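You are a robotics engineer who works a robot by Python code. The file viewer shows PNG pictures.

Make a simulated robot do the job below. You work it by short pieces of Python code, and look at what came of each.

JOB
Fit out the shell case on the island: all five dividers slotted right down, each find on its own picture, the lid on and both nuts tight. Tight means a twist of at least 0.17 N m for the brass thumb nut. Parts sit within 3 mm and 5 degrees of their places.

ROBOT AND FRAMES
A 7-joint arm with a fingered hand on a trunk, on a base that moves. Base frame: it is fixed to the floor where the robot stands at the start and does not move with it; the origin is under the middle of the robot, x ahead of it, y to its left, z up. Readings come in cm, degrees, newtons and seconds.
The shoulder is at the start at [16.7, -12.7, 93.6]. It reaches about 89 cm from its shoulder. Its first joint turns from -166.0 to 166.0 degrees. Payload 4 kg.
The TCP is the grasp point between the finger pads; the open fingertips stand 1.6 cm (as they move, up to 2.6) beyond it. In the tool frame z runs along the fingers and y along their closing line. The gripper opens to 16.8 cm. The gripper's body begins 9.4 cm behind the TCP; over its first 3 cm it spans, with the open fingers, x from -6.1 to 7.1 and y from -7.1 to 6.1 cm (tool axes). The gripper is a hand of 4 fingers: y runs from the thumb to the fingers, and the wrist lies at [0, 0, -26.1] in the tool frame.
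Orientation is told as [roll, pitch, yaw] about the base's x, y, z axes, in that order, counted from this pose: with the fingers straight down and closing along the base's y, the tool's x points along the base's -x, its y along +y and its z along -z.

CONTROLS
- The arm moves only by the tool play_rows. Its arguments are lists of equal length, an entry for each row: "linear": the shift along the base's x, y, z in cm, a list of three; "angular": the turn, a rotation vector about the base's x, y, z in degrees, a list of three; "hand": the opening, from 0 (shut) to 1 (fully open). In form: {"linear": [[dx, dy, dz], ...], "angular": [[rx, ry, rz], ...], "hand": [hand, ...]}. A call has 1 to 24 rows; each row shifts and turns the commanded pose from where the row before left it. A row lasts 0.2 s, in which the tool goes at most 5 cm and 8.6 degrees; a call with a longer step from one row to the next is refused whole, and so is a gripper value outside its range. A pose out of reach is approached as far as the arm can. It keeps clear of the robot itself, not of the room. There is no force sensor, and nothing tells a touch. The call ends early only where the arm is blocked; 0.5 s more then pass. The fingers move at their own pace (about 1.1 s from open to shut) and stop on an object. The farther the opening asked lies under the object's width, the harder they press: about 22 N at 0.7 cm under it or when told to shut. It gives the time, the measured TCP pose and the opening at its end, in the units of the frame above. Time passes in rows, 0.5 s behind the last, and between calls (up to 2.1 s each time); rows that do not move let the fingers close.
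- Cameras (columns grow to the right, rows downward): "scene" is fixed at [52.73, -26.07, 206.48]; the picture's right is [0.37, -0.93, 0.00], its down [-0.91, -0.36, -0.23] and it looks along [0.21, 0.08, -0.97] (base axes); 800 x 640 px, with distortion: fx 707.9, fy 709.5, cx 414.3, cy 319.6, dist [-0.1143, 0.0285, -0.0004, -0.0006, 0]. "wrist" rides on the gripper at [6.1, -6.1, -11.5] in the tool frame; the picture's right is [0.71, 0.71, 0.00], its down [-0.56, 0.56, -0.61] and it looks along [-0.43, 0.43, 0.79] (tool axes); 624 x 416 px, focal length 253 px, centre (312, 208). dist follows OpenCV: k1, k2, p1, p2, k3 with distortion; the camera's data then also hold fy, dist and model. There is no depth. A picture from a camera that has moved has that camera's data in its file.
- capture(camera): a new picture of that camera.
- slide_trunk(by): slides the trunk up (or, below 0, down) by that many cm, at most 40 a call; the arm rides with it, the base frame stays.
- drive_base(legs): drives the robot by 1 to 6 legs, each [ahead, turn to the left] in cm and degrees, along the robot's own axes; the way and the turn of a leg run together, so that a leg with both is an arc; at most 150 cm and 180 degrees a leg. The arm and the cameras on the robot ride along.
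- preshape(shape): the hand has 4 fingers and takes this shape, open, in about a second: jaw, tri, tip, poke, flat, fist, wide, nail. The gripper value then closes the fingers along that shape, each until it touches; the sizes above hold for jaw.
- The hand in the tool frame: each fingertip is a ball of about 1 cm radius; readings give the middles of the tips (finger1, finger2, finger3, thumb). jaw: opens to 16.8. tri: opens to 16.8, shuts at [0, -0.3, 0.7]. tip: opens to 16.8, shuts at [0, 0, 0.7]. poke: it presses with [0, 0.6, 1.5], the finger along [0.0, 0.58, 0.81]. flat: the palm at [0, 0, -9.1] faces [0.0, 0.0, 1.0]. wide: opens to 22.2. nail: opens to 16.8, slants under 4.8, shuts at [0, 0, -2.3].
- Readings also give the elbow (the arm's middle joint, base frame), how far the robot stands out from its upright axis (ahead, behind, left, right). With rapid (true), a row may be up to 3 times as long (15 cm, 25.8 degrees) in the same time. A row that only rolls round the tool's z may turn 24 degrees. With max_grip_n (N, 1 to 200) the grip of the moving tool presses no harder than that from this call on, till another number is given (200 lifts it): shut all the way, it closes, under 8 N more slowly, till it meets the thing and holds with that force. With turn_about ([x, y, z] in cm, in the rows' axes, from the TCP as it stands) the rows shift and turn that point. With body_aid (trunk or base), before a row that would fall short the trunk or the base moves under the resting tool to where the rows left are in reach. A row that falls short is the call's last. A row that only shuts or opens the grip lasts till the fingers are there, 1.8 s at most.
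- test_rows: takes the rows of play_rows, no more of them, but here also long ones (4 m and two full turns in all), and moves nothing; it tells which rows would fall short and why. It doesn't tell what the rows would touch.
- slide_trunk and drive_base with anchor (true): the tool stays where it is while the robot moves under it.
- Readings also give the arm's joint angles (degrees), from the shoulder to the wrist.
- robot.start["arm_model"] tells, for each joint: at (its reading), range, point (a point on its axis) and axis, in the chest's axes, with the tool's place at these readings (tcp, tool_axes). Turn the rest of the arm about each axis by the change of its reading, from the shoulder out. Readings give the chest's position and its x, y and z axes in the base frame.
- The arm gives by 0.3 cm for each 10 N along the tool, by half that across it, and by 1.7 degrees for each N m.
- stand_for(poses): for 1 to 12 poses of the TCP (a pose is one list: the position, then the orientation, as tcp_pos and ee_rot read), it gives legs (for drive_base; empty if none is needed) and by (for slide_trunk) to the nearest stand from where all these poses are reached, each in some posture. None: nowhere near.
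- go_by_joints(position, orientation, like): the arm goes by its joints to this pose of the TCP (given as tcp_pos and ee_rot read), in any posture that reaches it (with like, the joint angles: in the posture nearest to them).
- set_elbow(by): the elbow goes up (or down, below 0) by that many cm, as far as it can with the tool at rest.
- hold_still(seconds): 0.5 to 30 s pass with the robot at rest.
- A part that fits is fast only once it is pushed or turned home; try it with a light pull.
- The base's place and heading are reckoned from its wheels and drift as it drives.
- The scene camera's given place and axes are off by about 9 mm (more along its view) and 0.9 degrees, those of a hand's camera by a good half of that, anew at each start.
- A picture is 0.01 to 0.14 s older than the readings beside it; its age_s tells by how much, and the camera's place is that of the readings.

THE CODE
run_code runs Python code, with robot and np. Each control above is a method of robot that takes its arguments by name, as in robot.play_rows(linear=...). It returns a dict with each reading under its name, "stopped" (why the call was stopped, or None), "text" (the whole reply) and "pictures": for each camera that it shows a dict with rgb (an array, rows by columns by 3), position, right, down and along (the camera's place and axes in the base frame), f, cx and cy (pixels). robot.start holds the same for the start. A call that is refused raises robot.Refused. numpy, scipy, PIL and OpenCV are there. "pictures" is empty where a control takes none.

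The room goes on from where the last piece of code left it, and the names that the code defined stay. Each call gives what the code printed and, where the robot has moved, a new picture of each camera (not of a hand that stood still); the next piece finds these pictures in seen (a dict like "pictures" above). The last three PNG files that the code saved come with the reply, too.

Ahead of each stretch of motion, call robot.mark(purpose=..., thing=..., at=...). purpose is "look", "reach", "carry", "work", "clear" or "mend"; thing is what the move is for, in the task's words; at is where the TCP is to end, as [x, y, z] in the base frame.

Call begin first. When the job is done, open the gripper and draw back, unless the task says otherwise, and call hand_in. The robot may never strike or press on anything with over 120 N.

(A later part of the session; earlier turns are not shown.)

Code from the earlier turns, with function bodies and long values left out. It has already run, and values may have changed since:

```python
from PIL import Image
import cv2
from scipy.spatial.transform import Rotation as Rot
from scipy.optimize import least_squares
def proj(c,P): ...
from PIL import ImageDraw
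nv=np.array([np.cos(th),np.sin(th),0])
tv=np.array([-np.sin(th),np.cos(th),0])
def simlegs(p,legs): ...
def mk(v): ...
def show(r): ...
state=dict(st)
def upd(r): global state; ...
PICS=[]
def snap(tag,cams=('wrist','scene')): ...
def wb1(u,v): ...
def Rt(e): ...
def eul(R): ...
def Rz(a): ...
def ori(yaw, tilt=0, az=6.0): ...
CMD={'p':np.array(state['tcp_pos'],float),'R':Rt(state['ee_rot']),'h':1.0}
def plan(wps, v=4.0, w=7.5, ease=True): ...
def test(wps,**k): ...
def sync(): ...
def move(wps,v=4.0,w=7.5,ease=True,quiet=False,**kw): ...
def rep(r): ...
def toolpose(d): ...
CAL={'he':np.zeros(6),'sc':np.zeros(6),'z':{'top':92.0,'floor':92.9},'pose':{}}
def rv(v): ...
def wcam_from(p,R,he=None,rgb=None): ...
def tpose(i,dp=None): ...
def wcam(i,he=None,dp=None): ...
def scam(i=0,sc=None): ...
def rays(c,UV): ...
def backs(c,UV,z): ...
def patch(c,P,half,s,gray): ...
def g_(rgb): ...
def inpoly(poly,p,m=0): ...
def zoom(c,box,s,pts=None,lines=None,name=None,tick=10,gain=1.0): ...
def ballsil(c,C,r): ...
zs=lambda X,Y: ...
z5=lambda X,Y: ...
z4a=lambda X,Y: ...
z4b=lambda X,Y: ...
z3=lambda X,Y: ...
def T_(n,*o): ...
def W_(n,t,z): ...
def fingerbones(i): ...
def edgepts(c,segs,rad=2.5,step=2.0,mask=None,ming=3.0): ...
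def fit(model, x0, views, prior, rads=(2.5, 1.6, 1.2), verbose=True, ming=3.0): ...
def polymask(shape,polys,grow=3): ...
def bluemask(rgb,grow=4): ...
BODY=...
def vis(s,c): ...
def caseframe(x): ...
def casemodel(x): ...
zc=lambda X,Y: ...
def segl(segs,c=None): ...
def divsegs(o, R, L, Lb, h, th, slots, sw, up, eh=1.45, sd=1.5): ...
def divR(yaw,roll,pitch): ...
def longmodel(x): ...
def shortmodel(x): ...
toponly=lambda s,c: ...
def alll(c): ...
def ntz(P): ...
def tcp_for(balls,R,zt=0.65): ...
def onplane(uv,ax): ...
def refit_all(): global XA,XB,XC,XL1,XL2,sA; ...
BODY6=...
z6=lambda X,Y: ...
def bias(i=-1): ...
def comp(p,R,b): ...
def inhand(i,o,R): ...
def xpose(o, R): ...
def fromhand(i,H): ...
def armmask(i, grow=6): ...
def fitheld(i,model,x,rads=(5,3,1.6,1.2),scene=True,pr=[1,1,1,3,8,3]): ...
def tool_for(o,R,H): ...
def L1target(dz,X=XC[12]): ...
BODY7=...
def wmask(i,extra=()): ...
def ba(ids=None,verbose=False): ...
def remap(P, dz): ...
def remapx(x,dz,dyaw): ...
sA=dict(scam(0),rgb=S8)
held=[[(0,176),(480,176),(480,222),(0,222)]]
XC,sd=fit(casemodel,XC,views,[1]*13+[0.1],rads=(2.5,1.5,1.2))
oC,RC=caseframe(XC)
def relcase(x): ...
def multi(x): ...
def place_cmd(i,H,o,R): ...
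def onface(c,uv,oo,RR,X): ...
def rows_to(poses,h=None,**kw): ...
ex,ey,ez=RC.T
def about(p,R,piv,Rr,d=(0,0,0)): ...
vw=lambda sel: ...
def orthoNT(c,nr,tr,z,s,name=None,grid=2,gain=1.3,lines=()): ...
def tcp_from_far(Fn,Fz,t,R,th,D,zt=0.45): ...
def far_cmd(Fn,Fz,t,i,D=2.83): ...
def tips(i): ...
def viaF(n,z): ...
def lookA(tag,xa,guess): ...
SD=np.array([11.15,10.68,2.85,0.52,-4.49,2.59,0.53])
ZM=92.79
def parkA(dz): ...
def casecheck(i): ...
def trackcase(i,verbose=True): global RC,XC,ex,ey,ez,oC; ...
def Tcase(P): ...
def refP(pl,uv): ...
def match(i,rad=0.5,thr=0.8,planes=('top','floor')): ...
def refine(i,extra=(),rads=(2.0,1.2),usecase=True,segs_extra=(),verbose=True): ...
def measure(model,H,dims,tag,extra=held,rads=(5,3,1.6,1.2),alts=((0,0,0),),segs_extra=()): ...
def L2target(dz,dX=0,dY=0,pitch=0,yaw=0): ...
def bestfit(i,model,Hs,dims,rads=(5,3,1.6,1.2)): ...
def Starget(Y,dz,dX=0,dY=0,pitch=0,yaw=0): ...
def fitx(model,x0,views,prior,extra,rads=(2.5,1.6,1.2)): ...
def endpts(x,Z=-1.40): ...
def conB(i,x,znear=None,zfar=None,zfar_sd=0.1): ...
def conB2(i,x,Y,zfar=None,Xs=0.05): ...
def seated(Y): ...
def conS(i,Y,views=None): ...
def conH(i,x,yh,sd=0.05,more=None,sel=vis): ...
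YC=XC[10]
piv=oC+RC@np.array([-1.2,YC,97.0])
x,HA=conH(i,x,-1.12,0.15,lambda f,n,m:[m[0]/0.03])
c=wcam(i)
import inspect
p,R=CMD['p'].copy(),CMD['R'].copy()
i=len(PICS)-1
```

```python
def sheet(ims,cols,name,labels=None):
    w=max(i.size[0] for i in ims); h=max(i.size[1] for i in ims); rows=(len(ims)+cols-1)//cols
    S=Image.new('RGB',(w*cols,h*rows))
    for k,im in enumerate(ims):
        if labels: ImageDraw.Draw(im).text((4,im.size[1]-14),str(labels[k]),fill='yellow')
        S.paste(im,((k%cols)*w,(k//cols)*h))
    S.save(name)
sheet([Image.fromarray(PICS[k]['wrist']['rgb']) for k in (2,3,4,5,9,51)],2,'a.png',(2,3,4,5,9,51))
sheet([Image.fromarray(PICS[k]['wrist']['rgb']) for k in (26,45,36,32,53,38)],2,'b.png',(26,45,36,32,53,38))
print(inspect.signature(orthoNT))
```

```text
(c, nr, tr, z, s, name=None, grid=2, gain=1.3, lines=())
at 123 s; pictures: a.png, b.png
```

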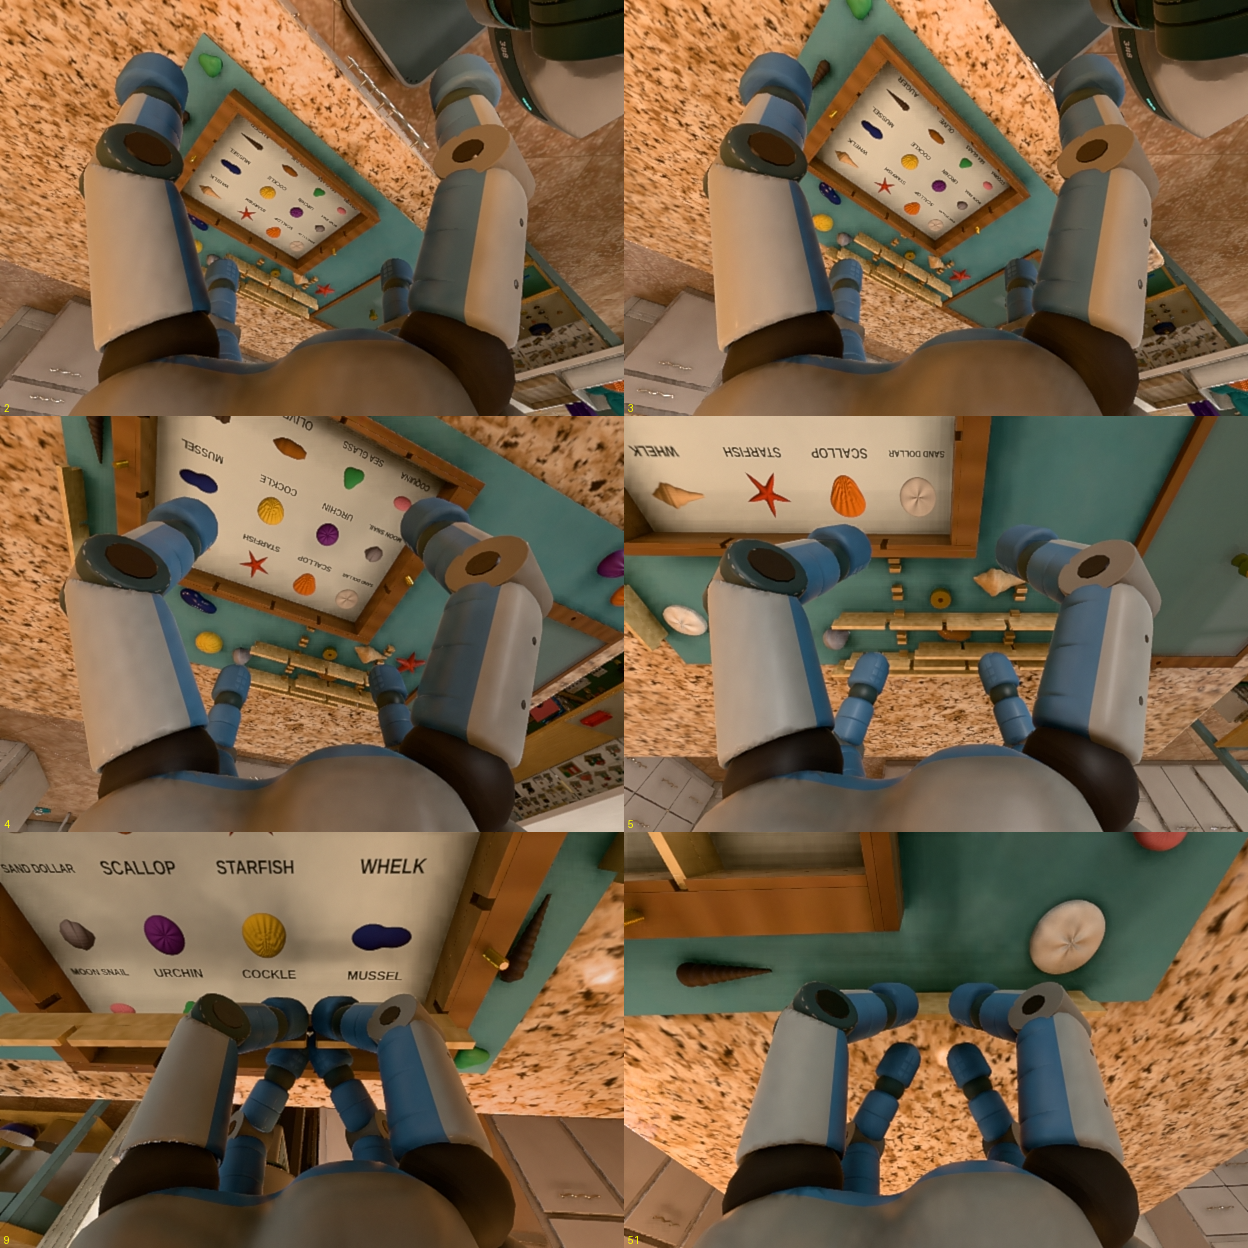

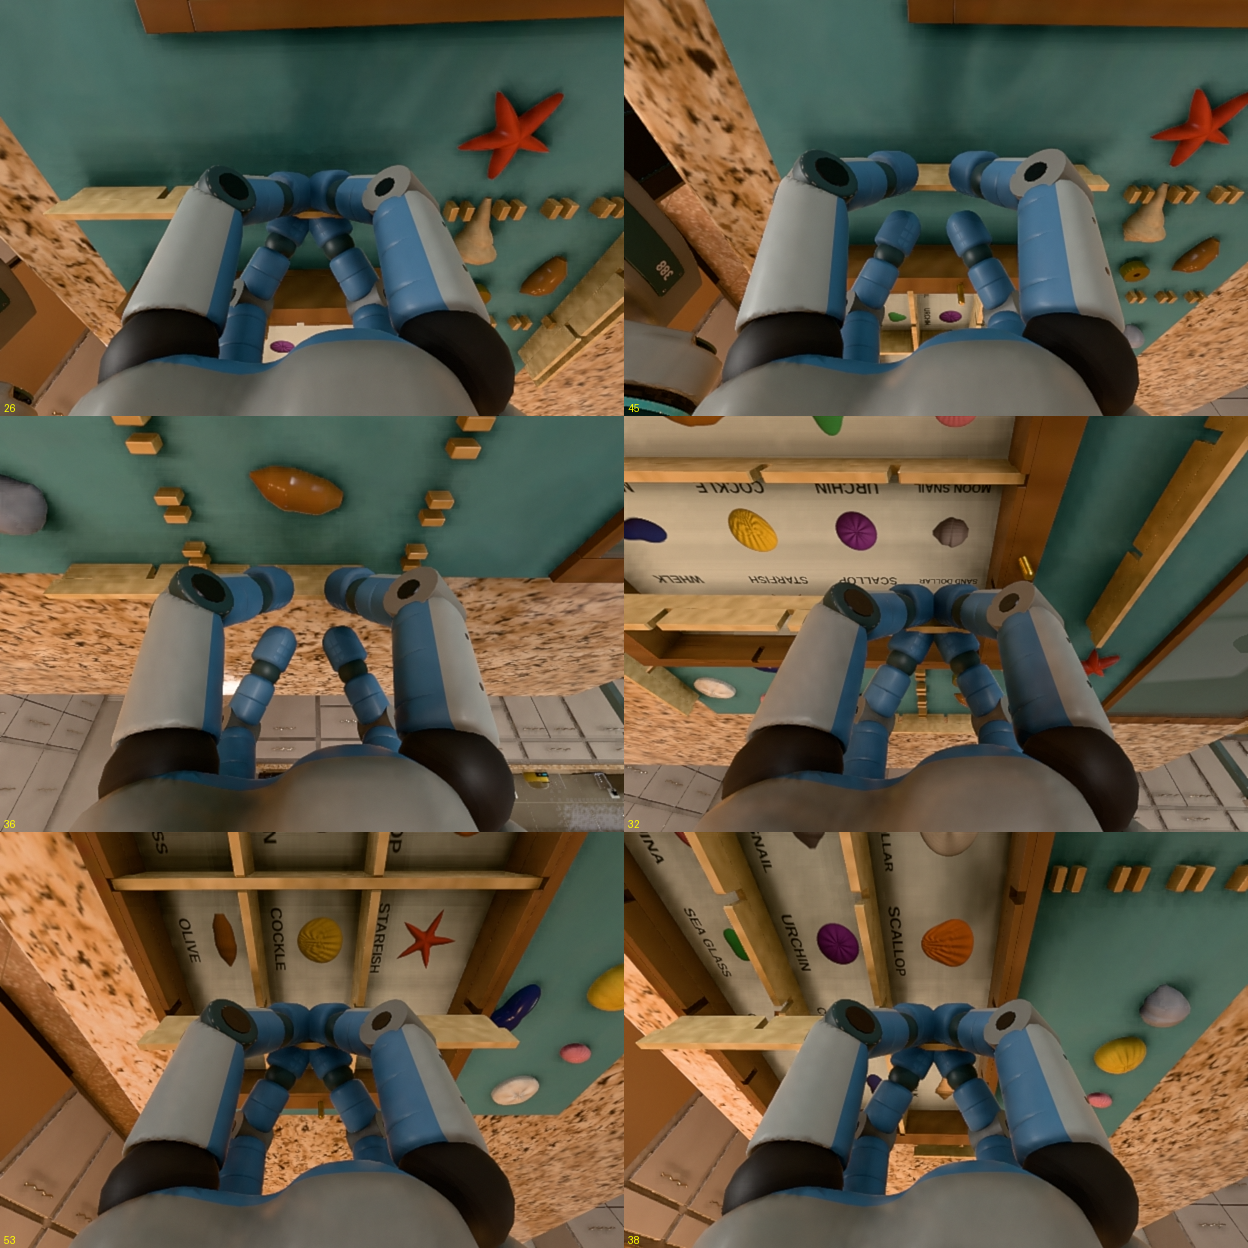

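```python
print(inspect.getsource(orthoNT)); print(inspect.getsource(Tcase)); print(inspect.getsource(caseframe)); print(XC, CAL['z'])
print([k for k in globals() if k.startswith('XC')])
orthoNT(sA,(59,87),(-59,-22),93.56,30,'a.png',grid=100)
orthoNT(scam(58),(84,104),(-66,-36),93.5,36,'b.png',grid=100)
orthoNT(scam(58),(82,104),(-36,-4),93.5,36,'c.png',grid=100)
```

```text
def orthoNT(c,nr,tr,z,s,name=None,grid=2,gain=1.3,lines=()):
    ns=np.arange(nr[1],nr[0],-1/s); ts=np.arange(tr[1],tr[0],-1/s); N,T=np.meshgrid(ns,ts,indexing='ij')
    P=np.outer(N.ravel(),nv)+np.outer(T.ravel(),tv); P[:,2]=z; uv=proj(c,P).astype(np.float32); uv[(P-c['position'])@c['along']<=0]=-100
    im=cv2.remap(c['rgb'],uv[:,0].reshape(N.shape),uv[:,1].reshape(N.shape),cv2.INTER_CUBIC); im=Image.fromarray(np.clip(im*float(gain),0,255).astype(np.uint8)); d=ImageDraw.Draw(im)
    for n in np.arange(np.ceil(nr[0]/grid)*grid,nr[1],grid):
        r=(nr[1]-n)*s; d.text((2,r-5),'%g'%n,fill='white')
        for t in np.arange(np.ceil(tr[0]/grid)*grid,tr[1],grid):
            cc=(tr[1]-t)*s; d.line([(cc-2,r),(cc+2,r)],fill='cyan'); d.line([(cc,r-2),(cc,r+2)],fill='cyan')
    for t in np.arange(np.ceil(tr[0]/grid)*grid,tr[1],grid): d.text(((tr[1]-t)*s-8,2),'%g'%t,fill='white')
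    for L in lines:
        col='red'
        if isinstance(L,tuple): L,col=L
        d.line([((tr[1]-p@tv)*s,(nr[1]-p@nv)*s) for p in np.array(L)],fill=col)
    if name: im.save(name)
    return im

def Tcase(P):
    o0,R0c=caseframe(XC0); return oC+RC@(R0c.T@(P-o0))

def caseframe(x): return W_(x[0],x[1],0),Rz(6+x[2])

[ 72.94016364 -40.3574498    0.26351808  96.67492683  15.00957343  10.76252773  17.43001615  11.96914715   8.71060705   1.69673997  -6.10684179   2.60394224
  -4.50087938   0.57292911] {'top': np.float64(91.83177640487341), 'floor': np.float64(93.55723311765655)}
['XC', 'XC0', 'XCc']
at 123 s; pictures: a.png, b.png, c.png
```

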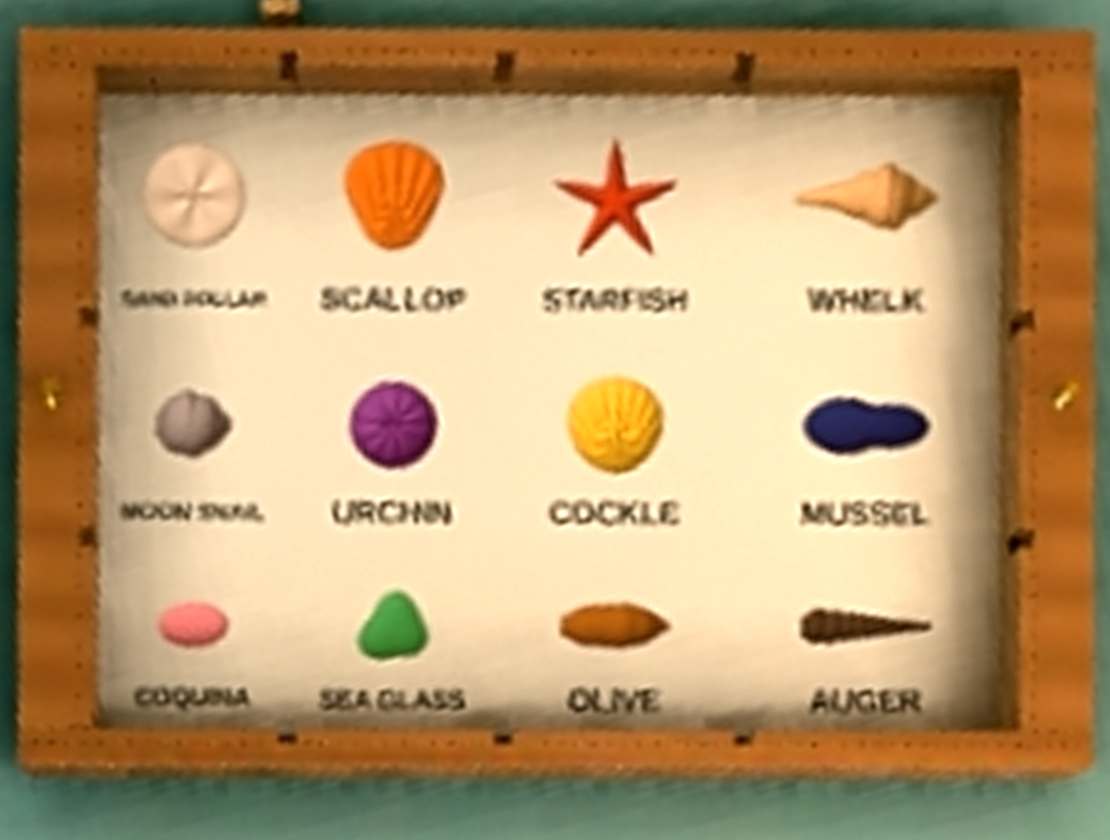

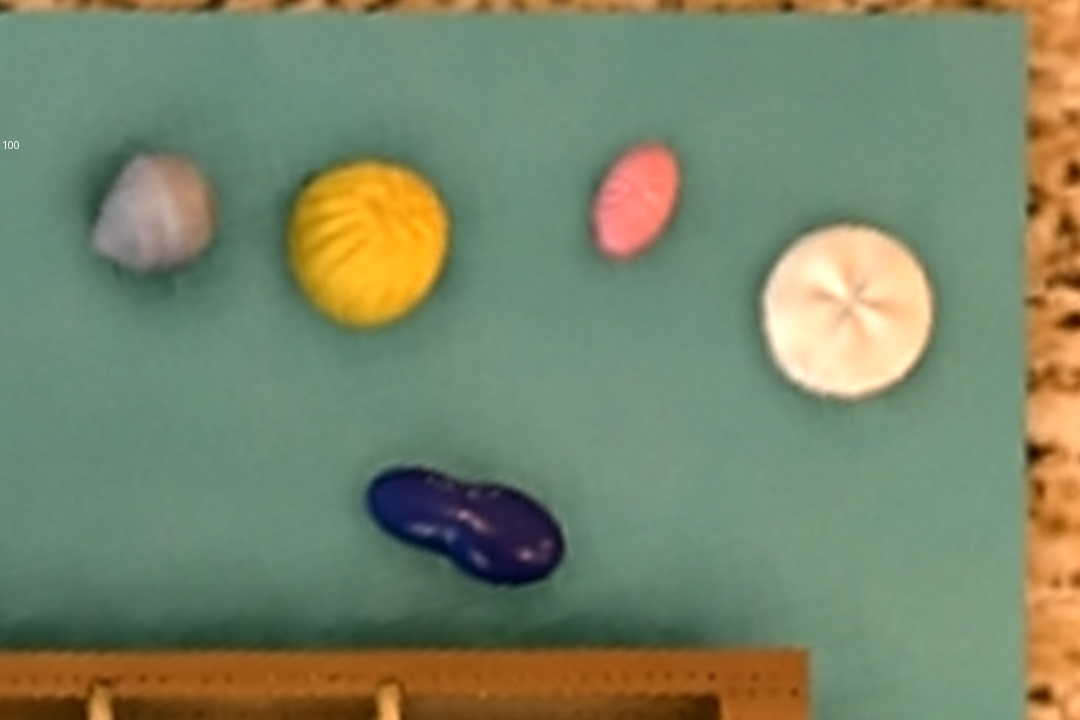

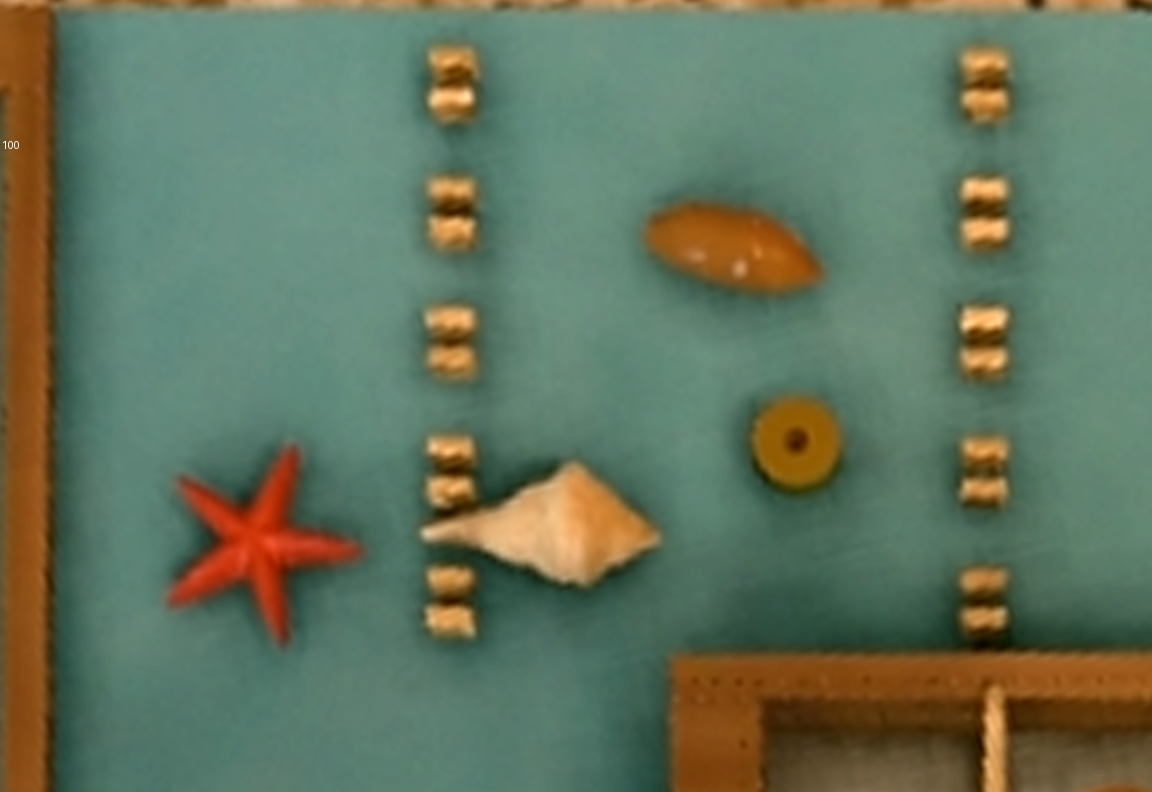

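```python
def teal(rgb):
    f=cv2.GaussianBlur(rgb.astype(np.float32),(0,0),0.6)+1
    r,g,b=f[...,0],f[...,1],f[...,2]
    return (g>r*1.12)&(b>0.66*g)&(b<1.02*g)
FIND=dict(starfish=(88.8,-11.2),whelk=(89.3,-19.2),olive=(97.1,-24.4),moon=(98.1,-40.3),cockle=(97.3,-46.2),coquina=(98.4,-53.7),sand=(95.3,-59.5),mussel=(89.4,-49),auger=(72,-62),glass=(60.5,-62.5),scallop=(62.5,12),urchin=(60.5,4.5),nut1=(91.7,-26.1),nut2=(60,19))
TE={}
def hull(name,idx,rad=4.2,step=0.1,zmax=3.6,scene=58,votes=1):
    n0,t0=FIND[name]
    ns=np.arange(n0+rad,n0-rad,-step); ts=np.arange(t0+rad,t0-rad,-step); zs=np.arange(0.05,zmax,step)
    N,T,Z=np.meshgrid(ns,ts,zs,indexing='ij'); P=np.outer(N.ravel(),nv)+np.outer(T.ravel(),tv); P[:,2]=Z.ravel()+ZM
    cnt=np.zeros(len(P),int)
    cams=[(('w',i),wcam(i),1) for i in idx]+[(('s',scene),scam(scene),votes)]
    for key,c,wt in cams:
        if key not in TE: TE[key]=teal(c['rgb'])
        m=TE[key]; uv=proj(c,P); ok=((P-c['position'])@c['along']>1)&(uv[:,0]>0)&(uv[:,1]>0)&(uv[:,0]<m.shape[1]-1)&(uv[:,1]<m.shape[0]-1)
        if key[0]=='w': ok&=wm(key[1])[np.clip(uv[:,1].round().astype(int),0,m.shape[0]-1),np.clip(uv[:,0].round().astype(int),0,m.shape[1]-1)]
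        u=uv[ok].round().astype(int); cnt[np.where(ok)[0][m[u[:,1],u[:,0]]]]+=wt
    V=(cnt<votes).reshape(N.shape)
    from scipy import ndimage as ndi
    lab,nl=ndi.label(V); k=lab[len(ns)//2,len(ts)//2,3]; V=lab==k if k else V
    return V,ns,ts,zs
print(wmask(51).shape,wmask(51).dtype,wmask(51).mean())
ims=[]
for k in (51,9,58,53): 
    im=PICS[k]['wrist']['rgb'].copy(); im[teal(im)]=(255,255,255); im[~wmask(k).astype(bool)]//=2; ims.append(Image.fromarray(im))
sheet(ims,2,'a.png')
```

```text
(416, 624) bool 0.3542783838757396
at 123 s; pictures: a.png
```

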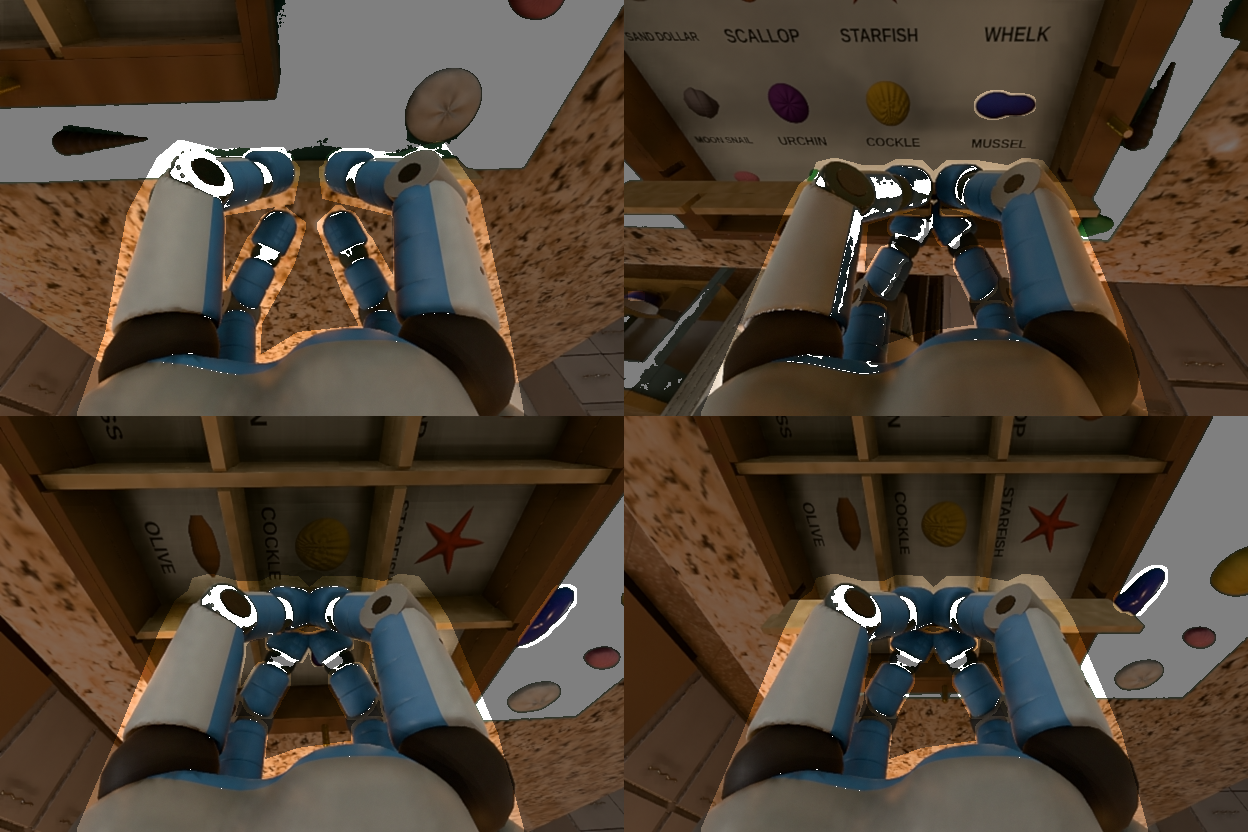

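```python
WM={}
def wm(i):
    if i not in WM:
        rgb=PICS[i]['wrist']['rgb']; f=cv2.GaussianBlur(rgb.astype(np.float32),(0,0),0.8)+1
        fb=(f[...,2]>1.25*f[...,1])&(f[...,1]>1.45*f[...,0])
        fb=cv2.dilate(cv2.morphologyEx(fb.astype(np.uint8),cv2.MORPH_OPEN,np.ones((5,5),np.uint8)),np.ones((13,13),np.uint8))>0
        g=np.mean([np.hypot(t[0],t[1]) for t in PICS[i]['state']['fingertips']])
        WM[i]=~(polymask(rgb.shape,(BODY if g>4.5 else BODY6 if g>2.0 else BODY7),3)|fb)
    return WM[i]
def showhull(name,idx,**k):
    V,ns,ts,zs=hull(name,idx,**k); s=3
    H=(V*zs).max(2); top=cv2.applyColorMap((H/3.6*255).astype(np.uint8),cv2.COLORMAP_JET)[...,::-1].copy(); top[~V.any(2)]=0
    a=(V.any(0).T[::-1]*255).astype(np.uint8); b=(V.any(1).T[::-1]*255).astype(np.uint8)
    im=np.concatenate([top,np.repeat(a[...,None],3,2),np.repeat(b[...,None],3,2)],0); im=Image.fromarray(im).resize((im.shape[1]*s,im.shape[0]*s),0)
    ii=np.argwhere(V.any(2))
    if len(ii): print(name,'n %.2f..%.2f t %.2f..%.2f'%(ns[ii[:,0].max()],ns[ii[:,0].min()],ts[ii[:,1].max()],ts[ii[:,1].min()]),'cen',ns[0]-0.1*ii[:,0].mean().round(2),ts[0]-0.1*ii[:,1].mean().round(2),'h %.2f'%H.max(),'area by z',(V.sum((0,1))[::3]*0.01).round(1))
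    return im
idx=[2,3,4,5,6,7,8,9,13,16,17,18,24,25,26,28,29,30,31,32,35,36,37,38,42,45,46,47,50,51,52,53,54,58]
names=['starfish','whelk','olive','moon','cockle','coquina','sand','mussel','auger','nut1']
sheet([showhull(n,idx,votes=2) for n in names],5,'a.png',names)
```

```text
Traceback (most recent call last):
  File "code98", line 20, in <module>
    sheet([showhull(n,idx,votes=2) for n in names],5,'a.png',names)
           ~~~~~~~~^^^^^^^^^^^^^^^
  File "code98", line 14, in showhull
    im=np.concatenate([top,np.repeat(a[...,None],3,2),np.repeat(b[...,None],3,2)],0); im=Image.fromarray(im).resize((im.shape[1]*s,im.shape[0]*s),0)
ValueError: all the input array dimensions except for the concatenation axis must match exactly, but along dimension 1, the array at index 0 has size 84 and the array at index 2 has size 85
at 123 s; pictures: none, as the robot has not moved
```

```python
def hull(name,idx,rad=4.2,step=0.1,zmax=3.6,scene=58,votes=1,z0=None):
    n0,t0=FIND[name]; z0=ZM if z0 is None else z0
    K=int(round(2*rad/step)); ns=n0+rad-step*np.arange(K); ts=t0+rad-step*np.arange(K); zs=np.arange(0.05,zmax,step)
    N,T,Z=np.meshgrid(ns,ts,zs,indexing='ij'); P=np.outer(N.ravel(),nv)+np.outer(T.ravel(),tv); P[:,2]=Z.ravel()+z0
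    cnt=np.zeros(len(P),int)
    cams=[(('w',i),wcam(i),1) for i in idx]+[(('s',scene),scam(scene),votes)]
    for key,c,wt in cams:
        if key not in TE: TE[key]=teal(c['rgb'])
        q=proj(c,W_(n0,t0,z0+0.5))[0]; m=TE[key]
        if not(-60<q[0]<m.shape[1]+60 and -60<q[1]<m.shape[0]+60): continue
        uv=proj(c,P); ok=((P-c['position'])@c['along']>1)&(uv[:,0]>0)&(uv[:,1]>0)&(uv[:,0]<m.shape[1]-1)&(uv[:,1]<m.shape[0]-1)
        if key[0]=='w': ok&=wm(key[1])[np.clip(uv[:,1].round().astype(int),0,m.shape[0]-1),np.clip(uv[:,0].round().astype(int),0,m.shape[1]-1)]
        u=uv[ok].round().astype(int); cnt[np.where(ok)[0][m[u[:,1],u[:,0]]]]+=wt
    V=(cnt<votes).reshape(N.shape)
    from scipy import ndimage as ndi
    lab,nl=ndi.label(V); k=lab[K//2,K//2,5]; V=lab==k if k else V
    return V,ns,ts,zs
sheet([showhull(n,idx,votes=2) for n in names],5,'a.png',names)
```

```text
starfish n 86.30..91.90 t -14.00..-8.50 cen 88.839 -11.072 h 2.75 area by z [11.4 10.7  9.4  7.7  5.5  3.5  2.2  1.2  0.4  0.   0.   0. ]
whelk n 87.40..92.10 t -22.30..-15.70 cen 89.529 -18.784 h 3.55 area by z [14.2 14.3 13.8 12.6 10.8  8.6  7.1  5.8  4.4  3.1  2.2  1.3]
olive n 95.30..98.80 t -26.90..-21.80 cen 97.093 -24.195 h 2.65 area by z [9.4 9.5 9.1 8.3 7.2 5.3 3.3 1.7 0.4 0.  0.  0. ]
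moon n 95.60..100.10 t -42.10..-38.60 cen 97.869 -40.355999999999995 h 3.55 area by z [7.4 8.3 8.6 8.4 8.1 7.5 6.2 4.5 3.  1.5 0.4 0.2]
cockle n 94.00..100.00 t -48.70..-43.80 cen 97.171 -46.047 h 3.55 area by z [17.8 17.9 17.6 16.6 14.6 12.2  9.9  7.8  5.6  3.9  2.   0.6]
coquina n 96.30..100.50 t -55.00..-52.10 cen 98.40800000000002 -53.545 h 2.15 area by z [6.6 6.7 6.2 4.7 3.2 1.8 0.7 0.1 0.  0.  0.  0. ]
sand n 92.10..98.20 t -62.30..-56.80 cen 95.204 -59.442 h 3.25 area by z [19.8 19.5 18.1 15.1 12.3  9.5  7.   4.7  2.7  1.2  0.3  0. ]
mussel n 87.10..91.30 t -51.80..-46.20 cen 89.263 -48.940999999999995 h 2.95 area by z [12.4 12.3 11.7 10.3  8.4  6.5  4.7  2.9  1.4  0.2  0.   0. ]
auger n 67.90..76.20 t -66.10..-57.80 cen 72.07000000000001 -63.009 h 3.55 area by z [25.5 26.1 25.9 25.2 24.4 23.8 23.4 23.3 23.4 23.7 24.1 24.6]
nut1 n 89.90..93.20 t -27.40..-24.80 cen 91.53800000000001 -26.152 h 2.45 area by z [4.1 5.2 5.6 5.7 5.4 4.2 2.4 1.1 0.1 0.  0.  0. ]
at 123 s; pictures: a.png
```

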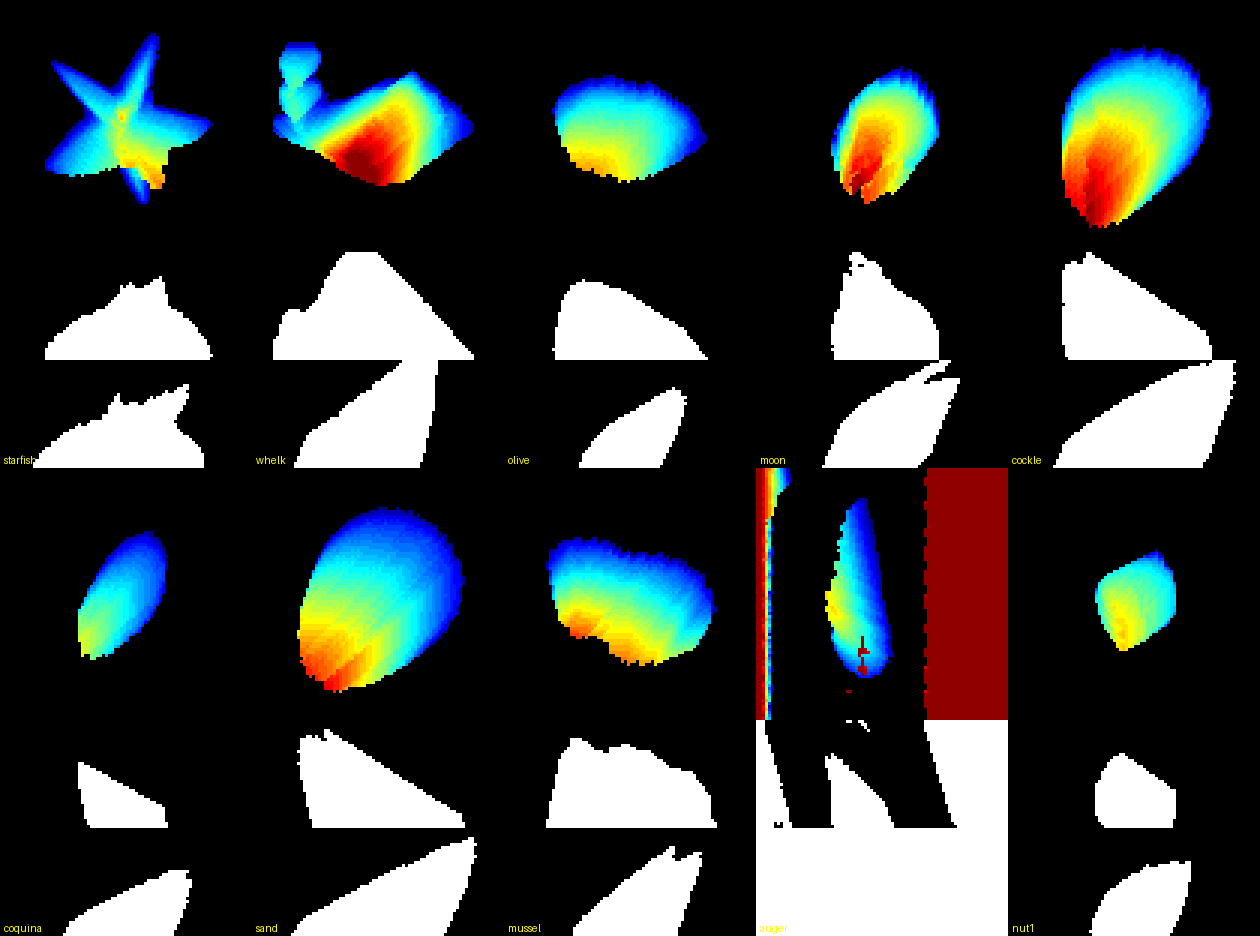

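```python
from scipy import ndimage as ndi
def chroma(rgb):
    f=cv2.GaussianBlur(rgb.astype(np.float32),(0,0),0.5)+6
    return np.stack([np.log(f[...,0]/f[...,1]),np.log(f[...,2]/f[...,1])],-1)
DIRS=np.stack([np.cos(np.radians(np.arange(0,360,10))),np.sin(np.radians(np.arange(0,360,10)))],1)
def outline(c,pts,hand=None,bg='mat',grow=1.35,up=3):
    """contour of the object whose rough model is pts; returns contour px, valid flags"""
    if ((pts-c['position'])@c['along']).min()<2: return None
    uv=proj(c,pts); H,Wd=c['rgb'].shape[:2]; cen=uv.mean(0)
    if not(3<cen[0]<Wd-3 and 3<cen[1]<H-3): return None
    if hand is not None and not hand[int(cen[1]),int(cen[0])]: return None
    hl=cv2.convexHull(uv.astype(np.float32))[:,0]; big=cen+(hl-cen)*grow+4*(hl-cen)/np.linalg.norm(hl-cen,axis=1)[:,None]
    x0,y0=np.maximum(np.floor(big.min(0))-4,0).astype(int); x1,y1=np.minimum(np.ceil(big.max(0))+4,[Wd-1,H-1]).astype(int)
    sub=c['rgb'][y0:y1+1,x0:x1+1]; M=np.array([[1/up,0,0],[0,1/up,0]],float); sz=((x1-x0)*up+1,(y1-y0)*up+1)
    f=cv2.warpAffine(sub.astype(np.float32),M,sz,flags=cv2.INTER_LINEAR|cv2.WARP_INVERSE_MAP)+6
    ch=np.stack([np.log(f[...,0]/f[...,1]),np.log(f[...,2]/f[...,1])],-1)
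    def pm(p): m=np.zeros(ch.shape[:2],np.uint8); cv2.fillPoly(m,[np.round((p-[x0,y0])*up).astype(np.int32)],1); return m>0
    core=pm(cen+(hl-cen)*0.45); roi=pm(big); ring=roi&~pm(cen+(hl-cen)*1.15)
    te=cv2.warpAffine(teal(sub).astype(np.uint8),M,sz,flags=cv2.INTER_NEAREST|cv2.WARP_INVERSE_MAP)>0
    if bg=='mat':
        if (te&ring).sum()<0.15*ring.sum() or (core&~te).sum()<0.5*core.sum(): return None
        cb=np.median(ch[te&ring],0); co=np.median(ch[core&~te],0)
    else: cb=np.median(ch[ring],0); co=np.median(ch[core],0)
    d=co-cb; D=np.linalg.norm(d)
    if D<0.15: return None
    al=(ch-cb)@d/D**2; off=abs((ch-cb)@np.array([-d[1],d[0]]))/D
    m=(al>0.45)&(off<0.3+0.25*D)&roi
    m=ndi.binary_opening(m,iterations=1); lab,nl=ndi.label(m)
    if not nl: return None
    k=np.bincount(lab[core].ravel(),minlength=nl+1)[1:].argmax()+1; m=ndi.binary_fill_holes(lab==k)
    cs=max(cv2.findContours(m.astype(np.uint8),cv2.RETR_EXTERNAL,cv2.CHAIN_APPROX_NONE)[0],key=len)[:,0]
    isbg=(al<0.4)&(off<0.35)
    if hand is not None: isbg&=cv2.warpAffine(hand[y0:y1+1,x0:x1+1].astype(np.uint8),M,sz,flags=cv2.INTER_NEAREST|cv2.WARP_INVERSE_MAP)>0
    sup=[];ok=[];ep=[]
    for dd in DIRS:
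        j=(cs@dd).argmax(); q=cs[j]; good=True
        for a in (-35,0,35):
            e=Rot.from_euler('z',a,degrees=True).apply([*dd,0])[:2]; o=np.round(q+e*2.5*up).astype(int)
            good&=bool(0<=o[0]<sz[0] and 0<=o[1]<sz[1] and isbg[o[1],o[0]])
        p=q/up+[x0,y0]; sup.append(p@dd+0.5/up); ok.append(good); ep.append(p)
    return dict(c=c,sup=np.array(sup),ok=np.array(ok),ep=np.array(ep),cont=cs/up+[x0,y0],col=co,box=(x0,y0,x1,y1))
_th=np.radians(np.arange(0,360,10)); _ph=np.radians(np.linspace(-90,90,19))
SPH=np.array([[np.cos(p)*np.cos(t),np.cos(p)*np.sin(t),np.sin(p)] for p in _ph for t in _th])
def place(L,n,t,yaw,z0=None,pitch=0):
    L=L@Rot.from_euler('y',pitch,degrees=True).as_matrix().T; L=L@Rz(6+yaw).T
    return L+W_(n,t,(ZM if z0 is None else z0)-L[:,2].min())
def m_ell(x): return place(SPH*x[3:6],*x[:3])
def m_dome(x):  # n,t,yaw,a,b,up,down
    L=SPH*[x[3],x[4],1]; L[:,2]*=np.where(L[:,2]>0,x[5],x[6]); return place(L,*x[:3])
def rev(xs,rs): return np.array([[a,r*np.cos(t),r*np.sin(t)] for a,r in zip(xs,rs) for t in _th])
def m_two(x): # two ellipsoids along the axis: n,t,yaw,half distance,a1,b1,c1,a2,b2,c2,pitch
    return place(np.concatenate([SPH*x[4:7]+[x[3],0,0],SPH*x[7:10]-[x[3],0,0]]),*x[:3],pitch=x[10])
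def fitfind(model,x0,sd,idx,scenes=(58,),iters=2,name=None,bg='mat',grow=1.35):
    x=np.array(x0,float); sd=np.array(sd,float)
    for it in range(iters):
        P=model(x); O=[]
        for key,c,h in [(i,wcam(i),wm(i)) for i in idx]+[('s%d'%s,scam(s),None) for s in scenes]:
            o=outline(c,P,h,bg,grow)
            if o and o['ok'].sum()>=5: o['key']=key; O.append(o)
        ref=[o['col'] for o in O if isinstance(o['key'],str)]
        if ref: O=[o for o in O if np.linalg.norm(o['col']-ref[0])<0.35+0.3*np.linalg.norm(ref[0])]
        def res(y,parts=False):
            P=model(y); out=[]
            for o in O:
                r=((proj(o['c'],P)@DIRS.T).max(0)-o['sup'])[o['ok']]/(0.3 if isinstance(o['key'],str) else 0.8); out.append(r/(1+r*r/2)**0.42)
            return out if parts else np.concatenate(out+[(y-x0)/sd])
        x=least_squares(res,x,x_scale=sd,diff_step=None).x
    print(name,x.round(2),[(o['key'],int(o['ok'].sum()),float(np.median(abs(r)).round(1))) for o,r in zip(O,res(x,True))])
    ims=[]
    for o in O:
        b=o['box']; s=200/max(b[2]-b[0],b[3]-b[1]); im=zoom(o['c'],b,s,tick=1000,gain=1.4); d=ImageDraw.Draw(im)
        hl=cv2.convexHull(proj(o['c'],model(x)).astype(np.float32))[:,0]; hl=np.concatenate([hl,hl[:1]]); d.line([tuple((p-b[:2])*s) for p in hl],fill='cyan')
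        for p in o['ep'][o['ok']]: q=(p-b[:2])*s; d.point([tuple(q),tuple(q+[1,0]),tuple(q+[0,1])],fill='red')
        d.text((2,2),str(o['key']),fill='yellow'); ims.append(im)
    return x,ims
FX={}; allim=[]
def pick(ims,n=6): return [ims[int(round(k))] for k in np.linspace(0,len(ims)-1,n)]
idx=[2,3,4,5,6,8,9,17,18,26,29,31,32,36,37,38,42,45,47,51,52,53,58]
for nm,x0 in dict(coquina=[98.4,-53.7,-25,1.7,1.0,0.5,0.5],sand=[95.3,-59.5,0,2.4,2.4,0.5,0.3],cockle=[97.3,-46.2,0,2.2,2.2,1.0,0.8],olive=[97.1,-24.4,78,2.5,1.15,1.0,1.0],moon=[98.1,-40.3,-50,1.8,1.6,1.4,1.4]).items():
    FX[nm],ims=fitfind(m_dome,x0,[1,1,20,.5,.5,.5,.5],idx,name=nm); allim+=pick(ims)
sheet(allim,6,'a.png')
```

```text
coquina [ 98.69 -53.78 -27.16   1.74   1.1    0.94   0.03] [(42, 18, 0.1), (47, 32, 0.1), (53, 36, 0.3), (58, 36, 0.3), ('s58', 36, 0.2)]
sand [ 95.63 -59.73  -5.65   2.5    2.48   1.18   0.01] [(5, 17, 0.5), (32, 26, 0.4), (51, 33, 0.3), (52, 29, 0.3), (53, 36, 0.3), (58, 36, 0.4), ('s58', 36, 0.2)]
cockle [ 97.56 -46.29   4.7    2.22   2.22   1.59  -0.  ] [(3, 17, 0.3), (4, 25, 0.3), (38, 36, 0.4), (42, 36, 0.4), (47, 36, 0.2), ('s58', 36, 0.6)]
olive [ 97.28 -24.32  76.55   2.54   1.    -0.1   -1.41] [(17, 21, 0.7), (18, 19, 1.0), (26, 36, 0.8), (29, 36, 0.8), (31, 36, 0.7), (36, 36, 0.7), (37, 36, 0.9), (45, 36, 0.4), ('s58', 36, 0.9)]
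moon [ 98.1  -40.35 -66.86   1.84   1.56   1.88   0.47] [(2, 15, 0.7), (3, 13, 0.4), (4, 21, 0.5), (5, 18, 0.7), (6, 22, 0.7), (36, 19, 1.3), (38, 36, 0.6), (42, 36, 0.6), (47, 36, 0.6), ('s58', 36, 0.9)]
at 123 s; pictures: a.png
```

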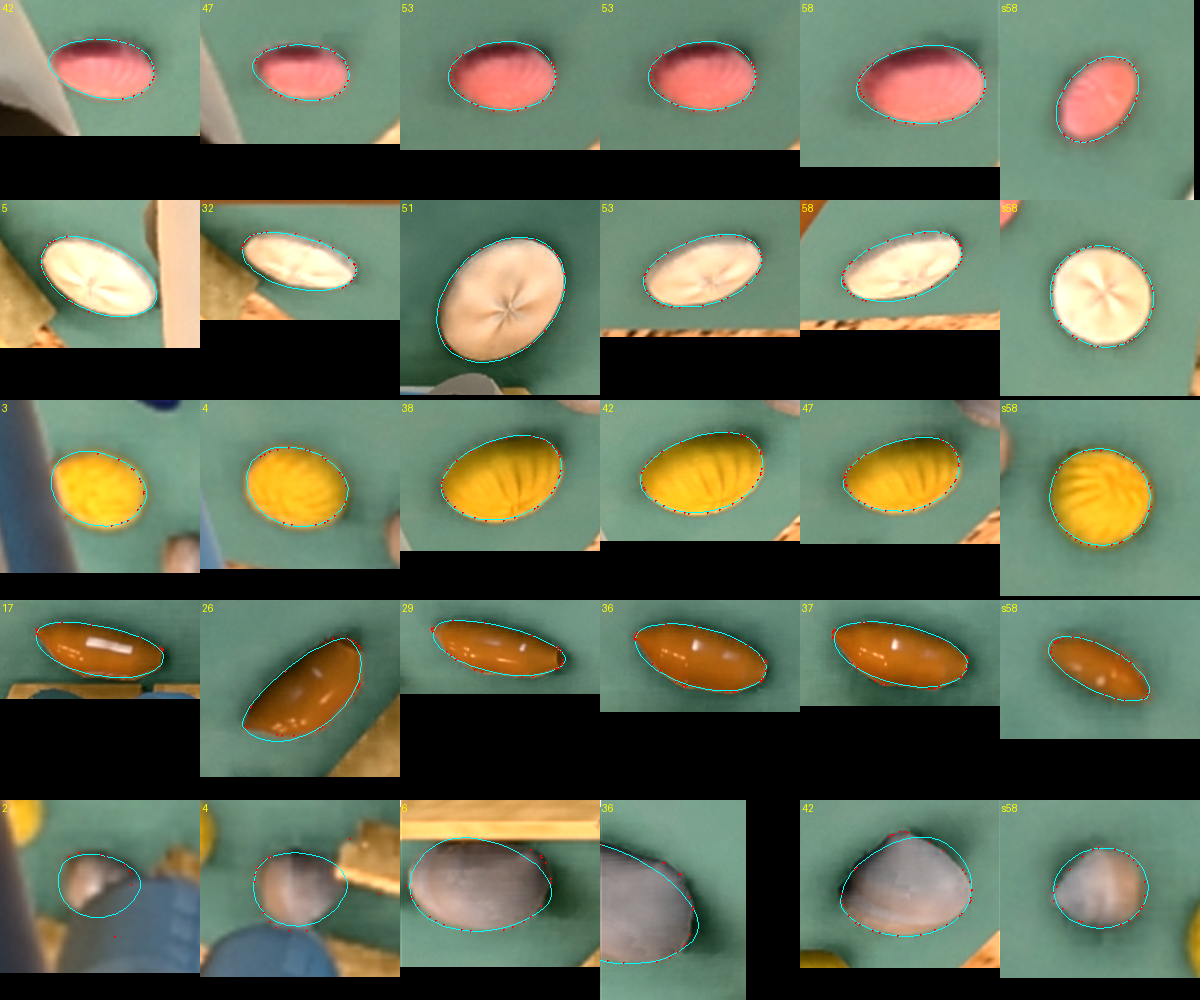

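```python
print([k for k in robot.start.keys()]); print({k:v for k,v in state.items() if k not in('text','pictures')})
allim=[]
def m_skirt(x):  # n,t,yaw,a,b,dome,skirt
    U=SPH[SPH[:,2]>=-1e-9]*[x[3],x[4],abs(x[5])]+[0,0,abs(x[6])]; B=U[:36]*[1,1,0]; return place(np.concatenate([U,B]),*x[:3])
for nm,x0 in dict(coquina=[98.6,-53.7,-25,1.7,1.0,0.7,0.2],sand=[95.6,-59.7,0,2.45,2.45,0.8,0.3],cockle=[97.5,-46.3,0,2.2,2.2,1.3,0.3]).items():
    x,ims=fitfind(m_skirt,x0,[1,1,20,.5,.5,.5,.5],idx,name=nm)
def m_cone(x): # n,t,yaw,halflen,r,pos of widest,tip r,pitch
    return place(rev([-x[3],-x[3]+0.15,-x[3]+x[5],x[3]],[x[4]*0.45,x[4]*0.7,x[4],abs(x[6])]),*x[:3],pitch=x[7])
FX['auger'],ims=fitfind(m_cone,[72,-62,5,3.1,0.85,0.7,0.05,7],[1,1,20,.5,.5,.5,.1,5],[3,4,9,10,13,16,51,52],name='auger'); allim+=pick(ims)
FX['mussel'],ims=fitfind(m_two,[89.4,-49,68,1.1,1.6,1.1,0.7,1.8,1.3,0.8,0],[1,1,20,.5,.5,.5,.5,.5,.5,.5,3],idx,name='mussel'); allim+=pick(ims)
FX['glass'],ims=fitfind(m_dome,[60.5,-62.5,0,1.7,1.7,0.5,0.3],[1,1,20,.5,.5,.5,.5],[0,1,2,3,9,10,13,16],name='glass'); allim+=pick(ims)
FX['urchin'],ims=fitfind(m_dome,[60.5,4.5,0,2.1,2.1,1.2,0.8],[1,1,20,.5,.5,.5,.5],[0,1,2,3,4,5,9,26,45],name='urchin'); allim+=pick(ims) if ims else []
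sheet(allim,6,'a.png')
sheet([zoom(wcam(51),(390,55,500,155),5,gain=1.3),zoom(wcam(58),(490,250,580,310),6,gain=1.3),zoom(wcam(38),(455,140,575,250),5,gain=1.3),zoom(wcam(51),(40,110,160,170),5,gain=2)],2,'b.png')
```

```text
['stopped', 'text', 'time_s', 'tcp_pos', 'ee_rot', 'grip_width', 'shape', 'fingertips', 'joint angles', 'elbow', 'trunk travel left (down, up)', 'robot x, y, heading', 'stands out', 'chest position', 'chest axes', 'pictures', 'arm_model']
{'stopped': None, 'time_s': 122.9, 'tcp_pos': [76.25, -38.65, 96.15], 'ee_rot': [2.7, 0.8, -129.1], 'grip_width': 1.02, 'shape': 'jaw', 'fingertips': [[0.94, 0.01, 0.52], [-0.05, 1.04, 0.49], [-0.94, 0.05, 0.43], [0.02, -0.99, 0.43]], 'joint angles': [52.9, -47.7, 13.5, 110.4, 1.8, 53.5, 37.9], 'elbow': [49.12, -38.26, 135.23], "joints allow a turn about the tool's z of": [140.0, -210.0], 'trunk travel left (down, up)': [-58.9, 0.1], 'robot x, y, heading': [22.56, -26.68, 5.6], 'stands out': [57.8, 26.1, 26.7, 26.7], 'chest position': [22.54, -26.37, 110.59], 'chest axes': [[0.9956, 0.0935, 0.0004], [-0.0935, 0.9956, -0.0001], [-0.0004, 0.0001, 1.0]]}
coquina [ 98.68 -53.77 -27.51   1.71   1.09   0.77   0.15] [(42, 18, 0.1), (47, 31, 0.1), (53, 36, 0.2), (58, 36, 0.2), ('s58', 36, 0.3)]
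sand [ 95.59 -59.71   4.02   2.45   2.45   0.82   0.23] [(5, 17, 0.2), (32, 28, 0.3), (51, 33, 0.2), (52, 29, 0.3), (53, 36, 0.2), (58, 36, 0.3), ('s58', 36, 0.4)]
cockle [ 97.56 -46.29   1.34   2.22   2.22   1.58   0.01] [(3, 17, 0.3), (4, 25, 0.3), (38, 36, 0.4), (42, 36, 0.4), (47, 36, 0.3), ('s58', 36, 0.6)]
auger [ 72.   -62.     5.     3.1    0.85   0.7    0.05   7.  ] []
Traceback (most recent call last):
  File "code101", line 9, in <module>
    FX['auger'],ims=fitfind(m_cone,[72,-62,5,3.1,0.85,0.7,0.05,7],[1,1,20,.5,.5,.5,.1,5],[3,4,9,10,13,16,51,52],name='auger'); allim+=pick(ims)
                                                                                                                                      ~~~~^^^^^
  File "code100", line 77, in pick
    def pick(ims,n=6): return [ims[int(round(k))] for k in np.linspace(0,len(ims)-1,n)]
                               ~~~^^^^^^^^^^^^^^^
IndexError: list index out of range
at 123 s; pictures: none, as the robot has not moved
```

```python
def pick(ims,n=6): return [ims[int(round(k))] for k in np.linspace(0,len(ims)-1,n)] if ims else []
allim=[]
FX['mussel'],ims=fitfind(m_two,[89.4,-49,68,1.1,1.6,1.1,0.7,1.8,1.3,0.8,0],[1,1,20,.5,.5,.5,.5,.5,.5,.5,3],idx,name='mussel'); allim+=pick(ims)
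FX['glass'],ims=fitfind(m_dome,[60.5,-62.5,0,1.7,1.7,0.5,0.3],[1,1,20,.5,.5,.5,.5],[0,1,2,3,9,10,13,16],name='glass'); allim+=pick(ims)
FX['urchin'],ims=fitfind(m_dome,[60.5,4.5,0,2.1,2.1,1.2,0.8],[1,1,20,.5,.5,.5,.5],[0,1,2,3,4,5,9,26,45],name='urchin'); allim+=pick(ims)
sheet(allim,6,'a.png')
sheet([zoom(wcam(51),(390,55,500,155),5,gain=1.3),zoom(wcam(58),(490,250,580,310),6,gain=1.3),zoom(wcam(38),(455,140,575,250),5,gain=1.3),zoom(wcam(51),(40,110,160,170),5,gain=2)],2,'b.png')
sheet([orthoNT(scam(58),(56,78),(-68,-54),93.3,36,grid=2),orthoNT(scam(58),(55,69),(0,22),93.5,36,grid=2)],2,'c.png')
```

```text
mussel [ 89.6  -49.    70.06   0.96   1.7    0.95   0.45   1.79   1.19   0.45  -0.18] [(3, 27, 0.4), (4, 12, 0.2), (58, 7, 0.8), ('s58', 34, 0.5)]
glass [ 60.74 -61.84   2.     1.47   1.74   0.08   0.36] [(2, 36, 0.6), (3, 18, 0.8), (9, 15, 0.2), (10, 15, 0.2), (13, 17, 0.2), (16, 19, 0.4), ('s58', 36, 1.3)]
urchin [61.55  3.75 -6.88  1.99  2.04  1.96  0.05] [(0, 36, 0.2), (1, 36, 0.1), (4, 19, 0.2), ('s58', 36, 0.3)]
at 123 s; pictures: a.png, b.png, c.png
```

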